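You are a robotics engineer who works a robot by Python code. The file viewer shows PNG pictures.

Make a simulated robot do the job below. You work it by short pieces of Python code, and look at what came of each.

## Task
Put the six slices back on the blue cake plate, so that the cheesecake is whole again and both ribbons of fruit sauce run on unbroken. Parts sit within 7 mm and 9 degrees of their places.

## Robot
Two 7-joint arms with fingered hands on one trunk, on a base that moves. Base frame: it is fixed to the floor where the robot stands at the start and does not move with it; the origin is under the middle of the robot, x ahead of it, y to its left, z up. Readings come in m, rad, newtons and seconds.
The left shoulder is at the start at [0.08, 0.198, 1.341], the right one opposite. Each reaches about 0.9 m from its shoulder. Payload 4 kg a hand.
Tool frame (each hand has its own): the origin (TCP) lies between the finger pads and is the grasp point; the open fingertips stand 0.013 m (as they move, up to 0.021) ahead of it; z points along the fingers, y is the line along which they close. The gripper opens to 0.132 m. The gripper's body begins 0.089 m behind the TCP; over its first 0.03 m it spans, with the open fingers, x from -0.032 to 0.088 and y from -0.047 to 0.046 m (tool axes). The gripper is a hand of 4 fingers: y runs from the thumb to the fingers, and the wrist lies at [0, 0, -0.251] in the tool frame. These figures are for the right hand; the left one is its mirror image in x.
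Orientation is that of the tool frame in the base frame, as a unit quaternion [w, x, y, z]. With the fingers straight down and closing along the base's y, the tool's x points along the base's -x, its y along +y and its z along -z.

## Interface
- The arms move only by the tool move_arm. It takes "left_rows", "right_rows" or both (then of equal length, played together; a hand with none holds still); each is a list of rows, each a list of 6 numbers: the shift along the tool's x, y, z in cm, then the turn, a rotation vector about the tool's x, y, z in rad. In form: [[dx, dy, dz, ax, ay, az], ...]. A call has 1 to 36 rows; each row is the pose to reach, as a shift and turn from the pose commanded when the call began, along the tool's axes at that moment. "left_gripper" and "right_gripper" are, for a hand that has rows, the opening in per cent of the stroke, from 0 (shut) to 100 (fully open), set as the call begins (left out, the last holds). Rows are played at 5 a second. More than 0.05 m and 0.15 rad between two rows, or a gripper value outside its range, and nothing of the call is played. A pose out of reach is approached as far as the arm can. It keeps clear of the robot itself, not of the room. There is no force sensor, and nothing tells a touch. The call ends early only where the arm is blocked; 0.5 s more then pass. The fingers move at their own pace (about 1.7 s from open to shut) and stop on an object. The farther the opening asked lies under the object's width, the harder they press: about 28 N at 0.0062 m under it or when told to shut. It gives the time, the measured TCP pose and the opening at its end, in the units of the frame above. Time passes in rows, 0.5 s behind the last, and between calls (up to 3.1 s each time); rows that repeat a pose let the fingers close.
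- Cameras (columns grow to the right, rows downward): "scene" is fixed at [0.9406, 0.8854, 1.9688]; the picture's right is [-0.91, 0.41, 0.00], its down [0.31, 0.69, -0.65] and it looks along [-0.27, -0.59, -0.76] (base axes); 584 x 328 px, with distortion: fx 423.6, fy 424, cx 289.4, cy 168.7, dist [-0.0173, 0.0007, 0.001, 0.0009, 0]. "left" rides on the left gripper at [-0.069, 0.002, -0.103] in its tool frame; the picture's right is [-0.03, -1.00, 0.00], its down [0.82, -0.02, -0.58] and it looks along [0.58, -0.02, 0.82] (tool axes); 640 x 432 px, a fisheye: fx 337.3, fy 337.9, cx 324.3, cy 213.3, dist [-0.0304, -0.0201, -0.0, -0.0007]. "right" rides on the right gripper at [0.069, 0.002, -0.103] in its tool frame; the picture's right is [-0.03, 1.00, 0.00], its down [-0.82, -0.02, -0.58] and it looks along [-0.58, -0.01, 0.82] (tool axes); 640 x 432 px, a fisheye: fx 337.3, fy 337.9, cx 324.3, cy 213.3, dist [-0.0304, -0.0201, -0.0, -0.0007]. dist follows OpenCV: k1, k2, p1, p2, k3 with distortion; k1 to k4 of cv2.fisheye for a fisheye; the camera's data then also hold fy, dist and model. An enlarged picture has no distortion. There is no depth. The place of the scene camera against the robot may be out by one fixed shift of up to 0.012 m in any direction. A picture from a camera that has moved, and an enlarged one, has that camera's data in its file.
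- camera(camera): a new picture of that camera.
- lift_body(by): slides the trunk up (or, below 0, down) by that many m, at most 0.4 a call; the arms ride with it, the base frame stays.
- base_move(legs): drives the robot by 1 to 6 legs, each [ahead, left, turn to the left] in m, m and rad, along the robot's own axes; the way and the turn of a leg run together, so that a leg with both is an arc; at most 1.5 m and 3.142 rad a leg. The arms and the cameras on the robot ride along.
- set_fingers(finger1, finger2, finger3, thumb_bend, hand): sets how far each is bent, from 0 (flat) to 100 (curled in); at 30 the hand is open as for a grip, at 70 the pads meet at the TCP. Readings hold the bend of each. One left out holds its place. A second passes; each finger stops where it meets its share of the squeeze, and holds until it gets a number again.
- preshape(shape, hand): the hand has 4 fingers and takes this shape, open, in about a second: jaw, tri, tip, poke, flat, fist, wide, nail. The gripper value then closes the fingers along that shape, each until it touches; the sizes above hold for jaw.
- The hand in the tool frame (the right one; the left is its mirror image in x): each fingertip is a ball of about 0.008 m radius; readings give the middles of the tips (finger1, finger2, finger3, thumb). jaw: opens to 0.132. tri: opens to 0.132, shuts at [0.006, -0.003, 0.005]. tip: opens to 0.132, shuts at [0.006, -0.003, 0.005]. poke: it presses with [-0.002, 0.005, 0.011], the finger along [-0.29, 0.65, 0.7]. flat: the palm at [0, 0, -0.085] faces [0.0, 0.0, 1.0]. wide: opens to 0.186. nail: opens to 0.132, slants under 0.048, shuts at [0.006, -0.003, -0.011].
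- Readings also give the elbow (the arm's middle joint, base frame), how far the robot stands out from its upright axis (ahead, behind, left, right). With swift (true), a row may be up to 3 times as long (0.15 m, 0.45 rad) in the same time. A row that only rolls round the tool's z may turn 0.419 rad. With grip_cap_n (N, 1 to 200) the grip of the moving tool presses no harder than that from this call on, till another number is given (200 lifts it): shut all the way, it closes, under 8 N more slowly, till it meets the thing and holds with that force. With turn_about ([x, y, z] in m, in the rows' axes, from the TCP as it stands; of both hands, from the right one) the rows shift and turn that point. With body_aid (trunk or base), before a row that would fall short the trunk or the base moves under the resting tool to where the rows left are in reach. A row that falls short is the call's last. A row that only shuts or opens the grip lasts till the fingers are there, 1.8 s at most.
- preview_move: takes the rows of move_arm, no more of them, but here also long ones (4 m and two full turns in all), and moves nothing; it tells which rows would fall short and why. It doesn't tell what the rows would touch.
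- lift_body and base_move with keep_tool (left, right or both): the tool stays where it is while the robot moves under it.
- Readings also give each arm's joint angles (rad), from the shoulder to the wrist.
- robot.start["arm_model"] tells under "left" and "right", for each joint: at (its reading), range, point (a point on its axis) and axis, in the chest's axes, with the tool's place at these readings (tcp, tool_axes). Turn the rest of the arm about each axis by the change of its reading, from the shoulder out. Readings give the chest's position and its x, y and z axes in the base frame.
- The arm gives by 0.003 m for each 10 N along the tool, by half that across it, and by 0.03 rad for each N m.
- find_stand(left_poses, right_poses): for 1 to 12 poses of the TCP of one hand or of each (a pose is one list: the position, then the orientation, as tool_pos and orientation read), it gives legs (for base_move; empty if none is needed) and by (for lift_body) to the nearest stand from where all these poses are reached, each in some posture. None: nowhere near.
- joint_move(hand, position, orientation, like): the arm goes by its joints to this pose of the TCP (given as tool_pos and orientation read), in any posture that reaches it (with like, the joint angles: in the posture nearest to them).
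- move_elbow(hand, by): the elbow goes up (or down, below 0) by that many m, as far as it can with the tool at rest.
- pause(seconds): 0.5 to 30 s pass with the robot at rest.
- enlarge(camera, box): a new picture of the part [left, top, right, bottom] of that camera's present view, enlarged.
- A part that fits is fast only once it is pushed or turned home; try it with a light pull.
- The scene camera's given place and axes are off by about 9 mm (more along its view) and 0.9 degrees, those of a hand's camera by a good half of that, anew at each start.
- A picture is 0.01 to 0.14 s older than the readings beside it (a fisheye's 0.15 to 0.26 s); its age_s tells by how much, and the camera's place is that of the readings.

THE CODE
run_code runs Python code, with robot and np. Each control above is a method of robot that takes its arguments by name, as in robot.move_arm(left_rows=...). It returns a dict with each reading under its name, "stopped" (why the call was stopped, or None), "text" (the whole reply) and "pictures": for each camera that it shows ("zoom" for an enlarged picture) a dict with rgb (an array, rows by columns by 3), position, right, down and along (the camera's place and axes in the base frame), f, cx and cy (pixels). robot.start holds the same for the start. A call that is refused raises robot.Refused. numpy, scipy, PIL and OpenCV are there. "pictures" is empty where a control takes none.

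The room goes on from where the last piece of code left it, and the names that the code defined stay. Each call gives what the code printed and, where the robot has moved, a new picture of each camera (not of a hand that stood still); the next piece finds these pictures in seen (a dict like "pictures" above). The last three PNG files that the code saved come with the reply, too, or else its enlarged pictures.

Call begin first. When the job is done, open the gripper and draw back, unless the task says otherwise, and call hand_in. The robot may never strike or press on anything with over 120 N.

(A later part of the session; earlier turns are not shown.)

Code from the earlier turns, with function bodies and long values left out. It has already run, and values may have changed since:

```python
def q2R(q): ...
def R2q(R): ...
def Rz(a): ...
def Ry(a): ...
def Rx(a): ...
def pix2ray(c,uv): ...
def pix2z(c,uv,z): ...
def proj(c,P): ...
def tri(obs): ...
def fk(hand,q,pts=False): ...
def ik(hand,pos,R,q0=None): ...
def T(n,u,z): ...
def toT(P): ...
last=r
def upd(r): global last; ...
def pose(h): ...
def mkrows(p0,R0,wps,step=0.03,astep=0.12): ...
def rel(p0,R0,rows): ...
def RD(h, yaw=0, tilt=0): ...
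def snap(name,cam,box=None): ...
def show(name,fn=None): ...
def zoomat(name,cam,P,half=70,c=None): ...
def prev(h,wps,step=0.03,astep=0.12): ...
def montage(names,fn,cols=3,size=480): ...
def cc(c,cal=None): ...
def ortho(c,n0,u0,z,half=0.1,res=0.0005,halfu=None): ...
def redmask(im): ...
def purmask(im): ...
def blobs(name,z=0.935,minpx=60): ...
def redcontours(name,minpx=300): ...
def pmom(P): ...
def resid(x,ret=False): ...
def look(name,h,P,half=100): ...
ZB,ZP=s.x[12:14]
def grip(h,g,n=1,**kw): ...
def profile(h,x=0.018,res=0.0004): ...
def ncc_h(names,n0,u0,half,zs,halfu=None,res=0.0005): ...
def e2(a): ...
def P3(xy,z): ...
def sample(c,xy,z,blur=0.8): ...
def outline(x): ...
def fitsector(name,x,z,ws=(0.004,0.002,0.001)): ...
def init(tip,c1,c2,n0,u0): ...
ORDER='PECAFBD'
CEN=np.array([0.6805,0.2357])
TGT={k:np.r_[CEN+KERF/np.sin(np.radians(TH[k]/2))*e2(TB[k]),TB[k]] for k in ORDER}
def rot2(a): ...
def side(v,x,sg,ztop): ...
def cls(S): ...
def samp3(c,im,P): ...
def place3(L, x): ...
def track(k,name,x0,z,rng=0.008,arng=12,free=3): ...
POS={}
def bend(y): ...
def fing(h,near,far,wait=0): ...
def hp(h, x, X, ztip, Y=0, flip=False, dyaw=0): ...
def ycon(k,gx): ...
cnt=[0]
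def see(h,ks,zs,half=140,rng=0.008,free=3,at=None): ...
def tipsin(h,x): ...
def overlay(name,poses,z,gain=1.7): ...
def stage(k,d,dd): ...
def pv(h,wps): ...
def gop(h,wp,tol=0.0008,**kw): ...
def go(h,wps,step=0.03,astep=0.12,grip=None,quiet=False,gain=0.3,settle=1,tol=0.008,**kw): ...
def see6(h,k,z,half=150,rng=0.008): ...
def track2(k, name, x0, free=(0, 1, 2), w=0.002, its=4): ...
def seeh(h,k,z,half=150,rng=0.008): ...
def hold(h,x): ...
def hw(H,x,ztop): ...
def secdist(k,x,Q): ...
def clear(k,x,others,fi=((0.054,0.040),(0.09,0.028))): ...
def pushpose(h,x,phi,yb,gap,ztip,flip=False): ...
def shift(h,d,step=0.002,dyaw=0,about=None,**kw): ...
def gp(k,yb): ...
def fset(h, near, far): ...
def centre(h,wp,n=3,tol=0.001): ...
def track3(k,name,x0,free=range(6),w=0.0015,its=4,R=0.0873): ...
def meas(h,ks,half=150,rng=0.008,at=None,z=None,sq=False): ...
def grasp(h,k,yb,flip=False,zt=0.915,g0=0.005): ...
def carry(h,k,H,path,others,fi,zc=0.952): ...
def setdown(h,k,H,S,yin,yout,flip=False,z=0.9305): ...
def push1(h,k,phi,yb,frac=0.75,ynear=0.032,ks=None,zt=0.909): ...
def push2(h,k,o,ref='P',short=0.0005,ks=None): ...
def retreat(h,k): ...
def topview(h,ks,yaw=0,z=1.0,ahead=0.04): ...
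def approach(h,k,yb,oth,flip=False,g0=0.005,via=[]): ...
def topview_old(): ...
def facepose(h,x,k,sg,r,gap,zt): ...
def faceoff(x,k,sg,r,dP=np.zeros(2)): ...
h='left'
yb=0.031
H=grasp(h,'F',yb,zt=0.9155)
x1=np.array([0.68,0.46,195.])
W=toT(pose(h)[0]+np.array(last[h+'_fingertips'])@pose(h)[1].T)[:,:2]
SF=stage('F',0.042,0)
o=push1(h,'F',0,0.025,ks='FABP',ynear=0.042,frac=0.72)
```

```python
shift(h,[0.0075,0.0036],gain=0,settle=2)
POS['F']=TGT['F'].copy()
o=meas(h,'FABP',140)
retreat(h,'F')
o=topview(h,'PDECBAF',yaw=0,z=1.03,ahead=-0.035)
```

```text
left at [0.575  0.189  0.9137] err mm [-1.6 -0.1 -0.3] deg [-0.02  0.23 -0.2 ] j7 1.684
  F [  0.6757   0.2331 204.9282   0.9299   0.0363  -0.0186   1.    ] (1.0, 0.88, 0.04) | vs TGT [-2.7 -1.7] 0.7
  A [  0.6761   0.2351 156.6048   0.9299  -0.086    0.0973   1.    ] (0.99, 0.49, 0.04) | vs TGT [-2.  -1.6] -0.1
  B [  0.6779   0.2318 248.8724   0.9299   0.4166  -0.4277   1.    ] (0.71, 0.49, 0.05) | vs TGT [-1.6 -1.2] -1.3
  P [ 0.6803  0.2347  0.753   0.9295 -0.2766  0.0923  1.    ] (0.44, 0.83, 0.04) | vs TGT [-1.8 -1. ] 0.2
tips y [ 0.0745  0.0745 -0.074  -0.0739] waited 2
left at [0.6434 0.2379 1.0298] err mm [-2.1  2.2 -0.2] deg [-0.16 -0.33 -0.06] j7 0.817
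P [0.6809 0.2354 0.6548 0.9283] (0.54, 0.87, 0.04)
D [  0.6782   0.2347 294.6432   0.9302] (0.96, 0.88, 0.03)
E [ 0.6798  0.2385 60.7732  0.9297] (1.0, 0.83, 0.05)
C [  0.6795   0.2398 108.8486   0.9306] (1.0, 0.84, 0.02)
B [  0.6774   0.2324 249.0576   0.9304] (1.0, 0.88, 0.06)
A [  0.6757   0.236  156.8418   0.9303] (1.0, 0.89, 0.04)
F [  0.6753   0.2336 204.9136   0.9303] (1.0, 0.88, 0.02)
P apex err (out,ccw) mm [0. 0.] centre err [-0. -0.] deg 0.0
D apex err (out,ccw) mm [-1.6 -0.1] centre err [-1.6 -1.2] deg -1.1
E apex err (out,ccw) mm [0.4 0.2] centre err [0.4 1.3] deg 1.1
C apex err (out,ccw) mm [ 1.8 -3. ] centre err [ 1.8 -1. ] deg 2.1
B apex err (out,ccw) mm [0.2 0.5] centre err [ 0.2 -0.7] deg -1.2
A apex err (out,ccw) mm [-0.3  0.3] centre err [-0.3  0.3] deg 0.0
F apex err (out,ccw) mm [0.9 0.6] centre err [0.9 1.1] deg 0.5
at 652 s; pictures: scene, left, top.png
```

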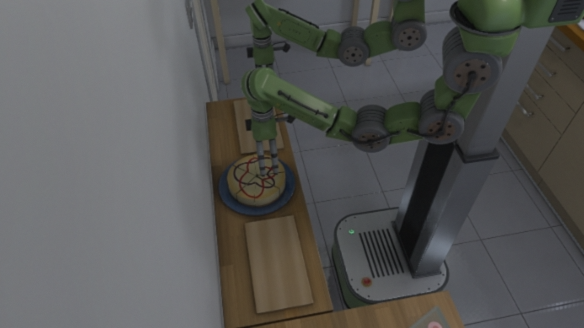

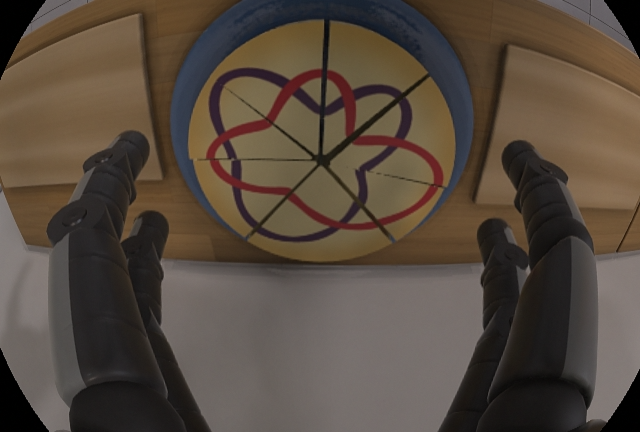

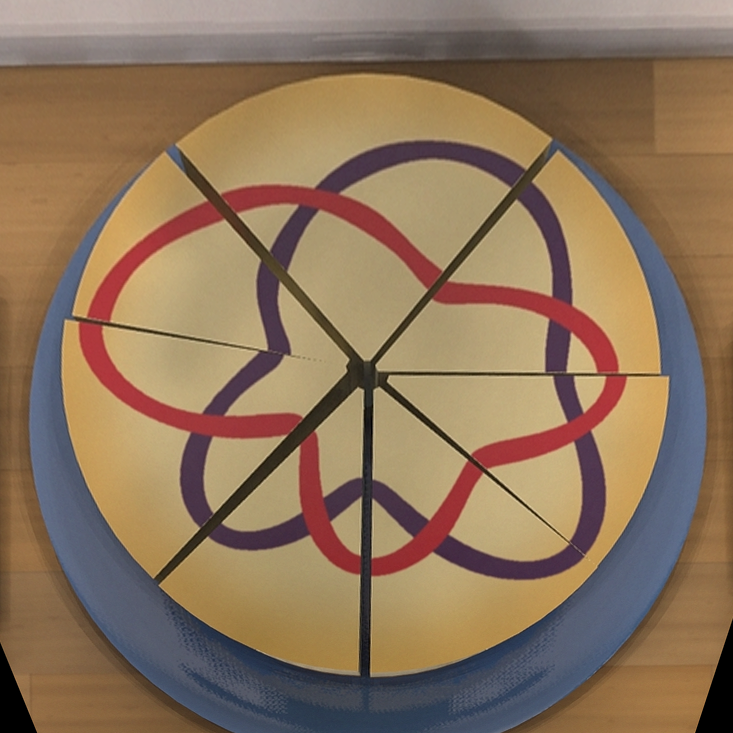

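```python
def trim(h,k,phi,yb,dirn,amount,refs):
    fset(h,0.045,yb-0.0005)
    x0=POS[k].copy()
    go(h,[pushpose(h,x0,phi,yb,0.008,0.99)]);centre(h,pushpose(h,x0,phi,yb,0.008,0.947),tol=0.0015)
    go(h,[pushpose(h,x0,phi,yb,0.008,0.908)],step=0.01,quiet=True)
    centre(h,pushpose(h,x0,phi,yb,0.004,0.908),n=1)
    def relpos():
        cnt[0]+=1;nm=f'v{cnt[0]}';m=POS[k][:2]+0.03*e2(POS[k][2]);look(nm,h,T(m[0],m[1],ZP),150);d={}
        for j in k+refs:
            x,q=track(j,nm+'z',POS[j],0.9298,0.004,4);x,q=track3(j,nm+'z',x,range(3),0.001);d[j]=x[:2]+0.057*e2(x[2])
        return d[k]-np.mean([d[j] for j in refs],0)
    r0=relpos();moved=0
    for i in range(8):
        st=float(np.clip(amount-moved,0.0007,0.0018))
        shift(h,st*e2(dirn),step=0.001,gain=0,quiet=True,settle=2)
        d=relpos()-r0;moved=d@e2(dirn);print(i,'moved mm',round(moved*1000,1),'sideways',round(d@e2(dirn+90)*1000,1))
        if moved>amount-0.0006: break
    POS[k][:2]+=d
    retreat(h,k)
trim(h,'C',-6,0.025,267,0.0028,'EA')
o=topview(h,'PDECBAF',yaw=0,z=1.03,ahead=-0.035)
```

```text
tips y [ 0.0465  0.0244 -0.0252 -0.0465] waited 1
left at [0.6565 0.353  0.9937] err mm [-0.2 -0.9 -1.3] deg [ 0.33  0.16 -0.05] j7 -0.56
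centred err mm [-0.7 -0.7 -0.4]
centred err mm [ 0.  -0.4  1.8]
0 moved mm 1.0 sideways -0.3
1 moved mm 3.1 sideways 0.3
tips y [ 0.0738  0.0749 -0.0744 -0.074 ] waited 1
left at [0.6456 0.237  1.0299] err mm [ 0.1  1.3 -0.1] deg [-0.01 -0.11 -0.06] j7 0.808
P [0.6811 0.235  0.475  0.9286] (0.56, 0.87, 0.04)
D [  0.6784   0.2342 294.536    0.9305] (0.94, 0.88, 0.03)
E [ 0.6794  0.2376 60.9     0.9312] (1.0, 0.62, 0.05)
C [  0.6793   0.2358 107.993    0.9311] (1.0, 0.61, 0.02)
B [  0.6775   0.2319 248.9588   0.9307] (1.0, 0.88, 0.06)
A [  0.6758   0.2354 156.6974   0.9311] (1.0, 0.89, 0.04)
F [  0.6754   0.2331 204.801    0.9308] (1.0, 0.88, 0.03)
P apex err (out,ccw) mm [0. 0.] centre err [0. 0.] deg 0.0
D apex err (out,ccw) mm [-1.7 -0. ] centre err [-1.7 -1.1] deg -1.1
E apex err (out,ccw) mm [ 0.4 -0.1] centre err [0.3 1.2] deg 1.4
C apex err (out,ccw) mm [-1.5 -1.7] centre err [-1.5 -0.3] deg 1.4
B apex err (out,ccw) mm [0.2 0.6] centre err [ 0.2 -0.6] deg -1.2
A apex err (out,ccw) mm [-0.4  0.3] centre err [-0.4  0.3] deg 0.0
F apex err (out,ccw) mm [0.8 0.6] centre err [0.8 1.2] deg 0.5
at 676 s; pictures: scene, top.png
```

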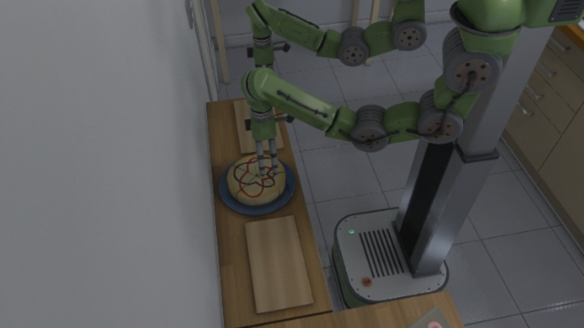

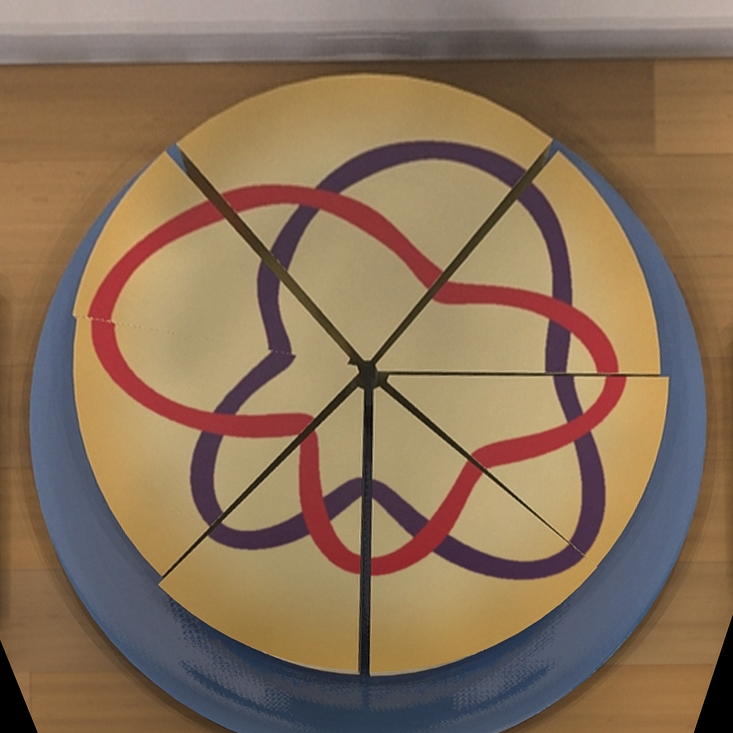

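```python
trim(h,'B',2,0.019,82,0.0019,'DP')
o=topview(h,'PDECBAF',yaw=0,z=1.03,ahead=-0.035)
```

```text
tips y [ 0.0456  0.0185 -0.0198 -0.0461] waited 1
left at [0.6415 0.1218 0.9964] err mm [-0.1  0.6  1.4] deg [-0.36 -0.06  0.14] j7 2.433
centred err mm [-0.9 -0.  -1.2]
centred err mm [-0.2  0.9  0.9]
0 moved mm 1.2 sideways -0.6
1 moved mm 1.4 sideways -0.4
tips y [ 0.0742  0.0741 -0.0723 -0.0737] waited 1
left at [0.6463 0.2346 1.0318] err mm [ 0.8 -1.1  1.8] deg [ 0.2  -0.26 -0.18] j7 0.777
P [0.6813 0.2347 0.3755 0.9299] (0.59, 0.87, 0.04)
D [  0.6789   0.2338 294.4861   0.9313] (0.93, 0.83, 0.04)
E [ 0.6796  0.2372 60.8912  0.9327] (1.0, 0.62, 0.05)
C [  0.6795   0.2354 107.9852   0.9325] (1.0, 0.61, 0.02)
B [  0.6782   0.233  249.364    0.9317] (1.0, 0.84, 0.05)
A [  0.676    0.2351 156.6713   0.9323] (1.0, 0.89, 0.05)
F [  0.6757   0.2328 204.8017   0.932 ] (1.0, 0.88, 0.03)
P apex err (out,ccw) mm [0. 0.] centre err [ 0. -0.] deg 0.0
D apex err (out,ccw) mm [-1.7 -0.1] centre err [-1.7 -1.1] deg -1.0
E apex err (out,ccw) mm [ 0.4 -0.2] centre err [0.4 1.2] deg 1.4
C apex err (out,ccw) mm [-1.5 -1.7] centre err [-1.5 -0.2] deg 1.5
B apex err (out,ccw) mm [-1.3  0.4] centre err [-1.3 -0.4] deg -0.7
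A apex err (out,ccw) mm [-0.4  0.4] centre err [-0.4  0.5] deg 0.1
F apex err (out,ccw) mm [0.9 0.6] centre err [0.8 1.3] deg 0.6
at 698 s; pictures: scene, top.png
```

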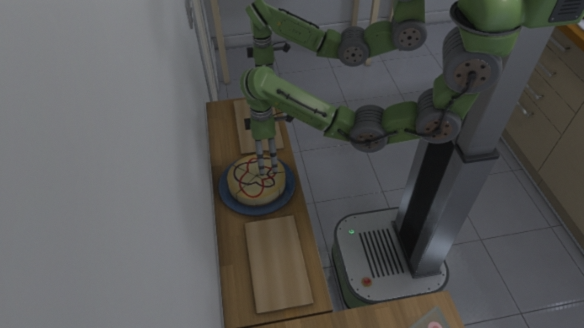

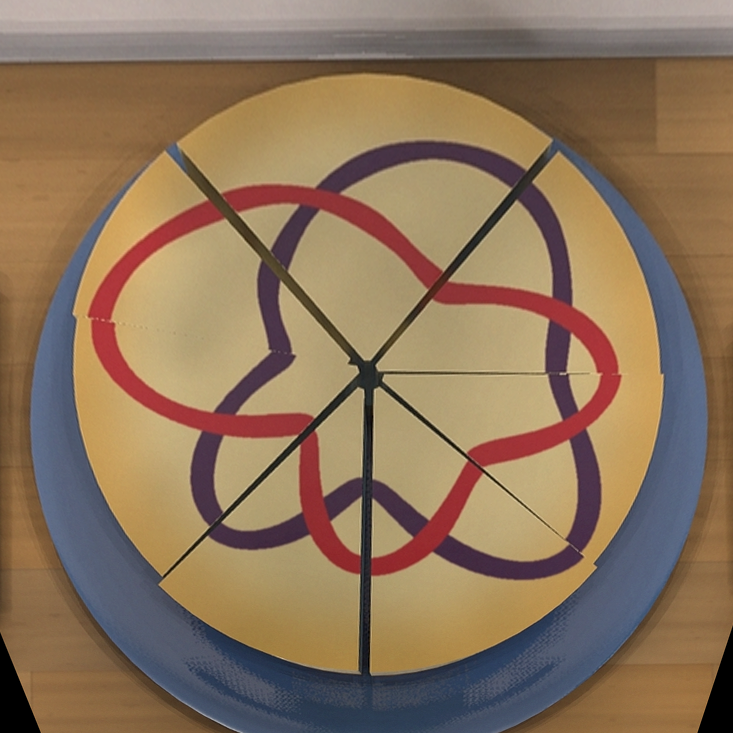

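```python
trim(h,'F',5,0.025,42,0.0018,'AB')
o=topview(h,'PDECBAF',yaw=0,z=1.03,ahead=-0.035)
nm=f'v{cnt[0]}z'
for k in ORDER: print(k,track3(k,nm,o[k],range(7),0.001)[0][3:].round(3))
```

```text
tips y [ 0.0459  0.0246 -0.025  -0.0463] waited 1
left at [0.5764 0.1764 0.9954] err mm [-0.6  0.6  0.4] deg [-0.23 -0.03 -0.18] j7 1.45
centred err mm [-0.2 -0.9  0.5]
centred err mm [ 0.9  1.3 -0.8]
0 moved mm 2.1 sideways 0.1
tips y [ 0.0743  0.0737 -0.0734 -0.0743] waited 2
left at [0.6447 0.235  1.0307] err mm [-0.8 -0.7  0.7] deg [0.3  0.54 0.05] j7 0.744
P [0.6805 0.2351 0.5991 0.9282] (0.55, 0.87, 0.04)
D [  0.6779   0.2344 294.5954   0.93  ] (0.98, 0.82, 0.04)
E [ 0.679   0.2378 60.9841  0.9306] (1.0, 0.62, 0.05)
C [  0.6788   0.236  108.055    0.9305] (1.0, 0.61, 0.02)
B [  0.6772   0.2336 249.4196   0.9306] (1.0, 0.82, 0.05)
A [  0.6752   0.2356 156.7496   0.9305] (1.0, 0.89, 0.04)
F [  0.6763   0.2347 204.7023   0.9302] (1.0, 0.88, 0.02)
P apex err (out,ccw) mm [0. 0.] centre err [ 0. -0.] deg 0.0
D apex err (out,ccw) mm [-1.6  0. ] centre err [-1.6 -1.1] deg -1.1
E apex err (out,ccw) mm [ 0.3 -0.1] centre err [0.3 1.3] deg 1.4
C apex err (out,ccw) mm [-1.5 -1.7] centre err [-1.5 -0.3] deg 1.4
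B apex err (out,ccw) mm [-1.3  0.4] centre err [-1.3 -0.4] deg -0.8
A apex err (out,ccw) mm [-0.4  0.3] centre err [-0.4  0.2] deg -0.0
F apex err (out,ccw) mm [-1.1 -0.2] centre err [-1.1  0.2] deg 0.4
P [ 0.928 -0.278 -0.     1.005]
E [0.926 1.998 1.681 1.038]
C [ 0.931 -0.525 -0.802  0.993]
A [ 0.931  0.292 -2.455  0.987]
F [ 0.931 -0.023 -1.174  0.999]
B [ 0.93   1.847 -1.474  1.003]
D [ 0.929  0.695 -0.901  1.007]
at 716 s; pictures: scene, top.png
```

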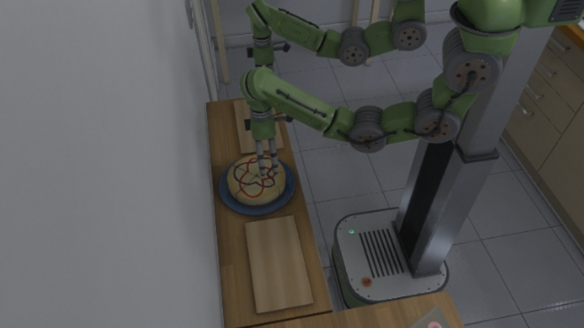

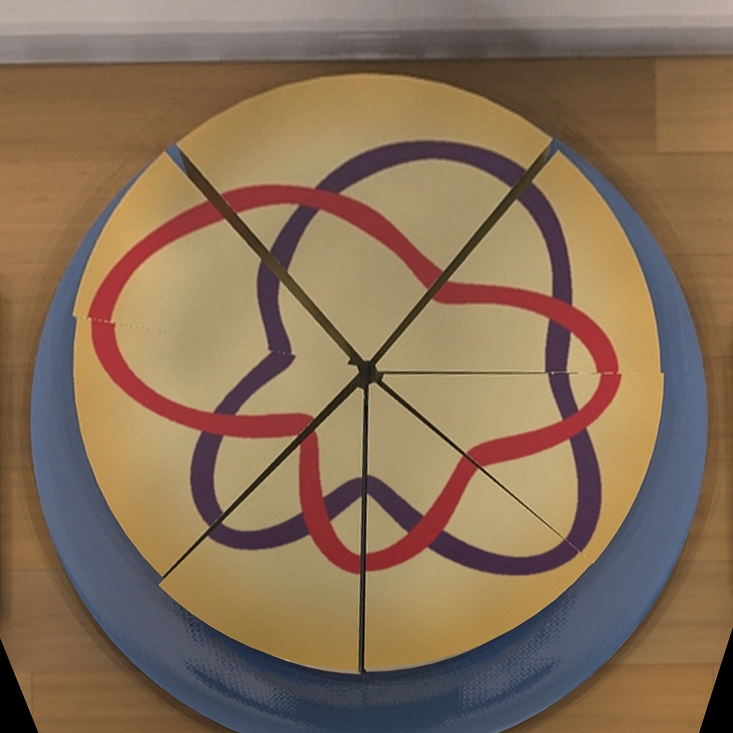

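```python
go('left',[(T(0.60,0.48,1.035),RD('left',0))],grip=100)
grip('right',100)
r=upd(robot.base_move(legs=[[-0.13,0,0]]));print(r['stopped'])
r=upd(robot.pause(seconds=5))
print(toT(pose('left')[0]),toT(pose('right')[0]),r['left_finger_gap'],r['right_finger_gap'])
c=snap('fin','scene',[200,140,320,230])
c=cc(snap('tmp','left'));u,v=proj(c,T(*CEN,0.92))[0];print(u,v)
snap('fin2','scene',[150,80,400,328])
```

```text
left at [0.6021 0.4783 1.034 ] err mm [ 2.1 -1.7 -1. ] deg [ 0.2  -0.26  0.16] j7 0.173
None
[0.46887236 0.47998293 1.0348    ] [ 0.46800693 -0.10123958  1.03      ] 0.1317 0.1311
111.60678157730851 295.64328022349986
at 726 s; pictures: scene, right, left, 977_zoom.png, 979_zoom.png
```

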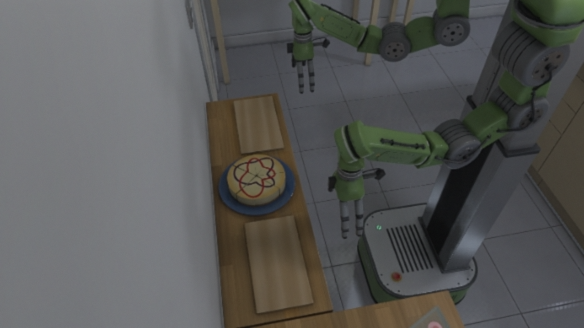

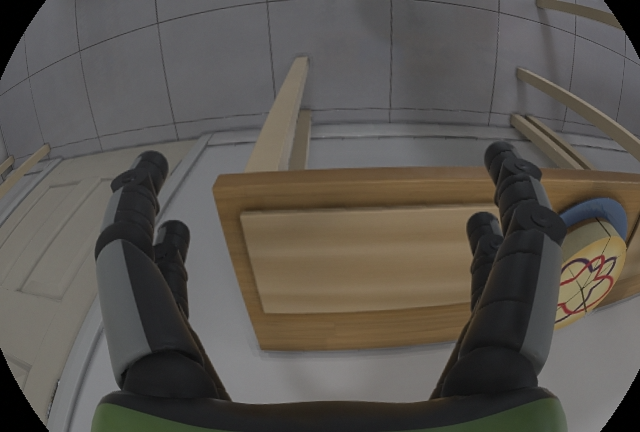

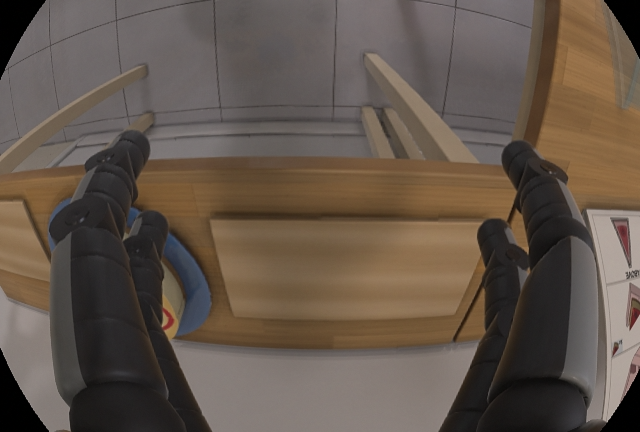

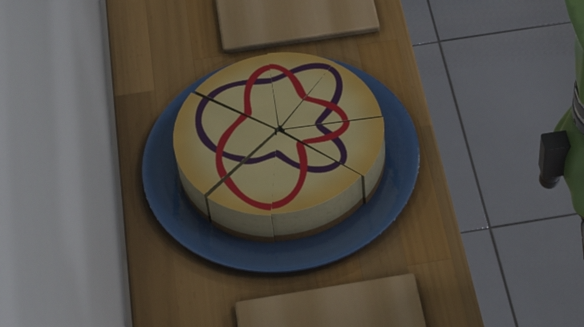

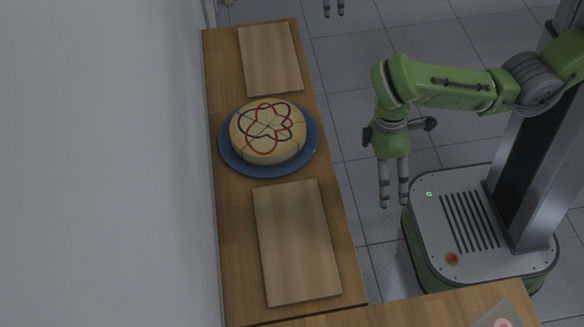

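Request:
hand_in()

```text
Handed in.
```

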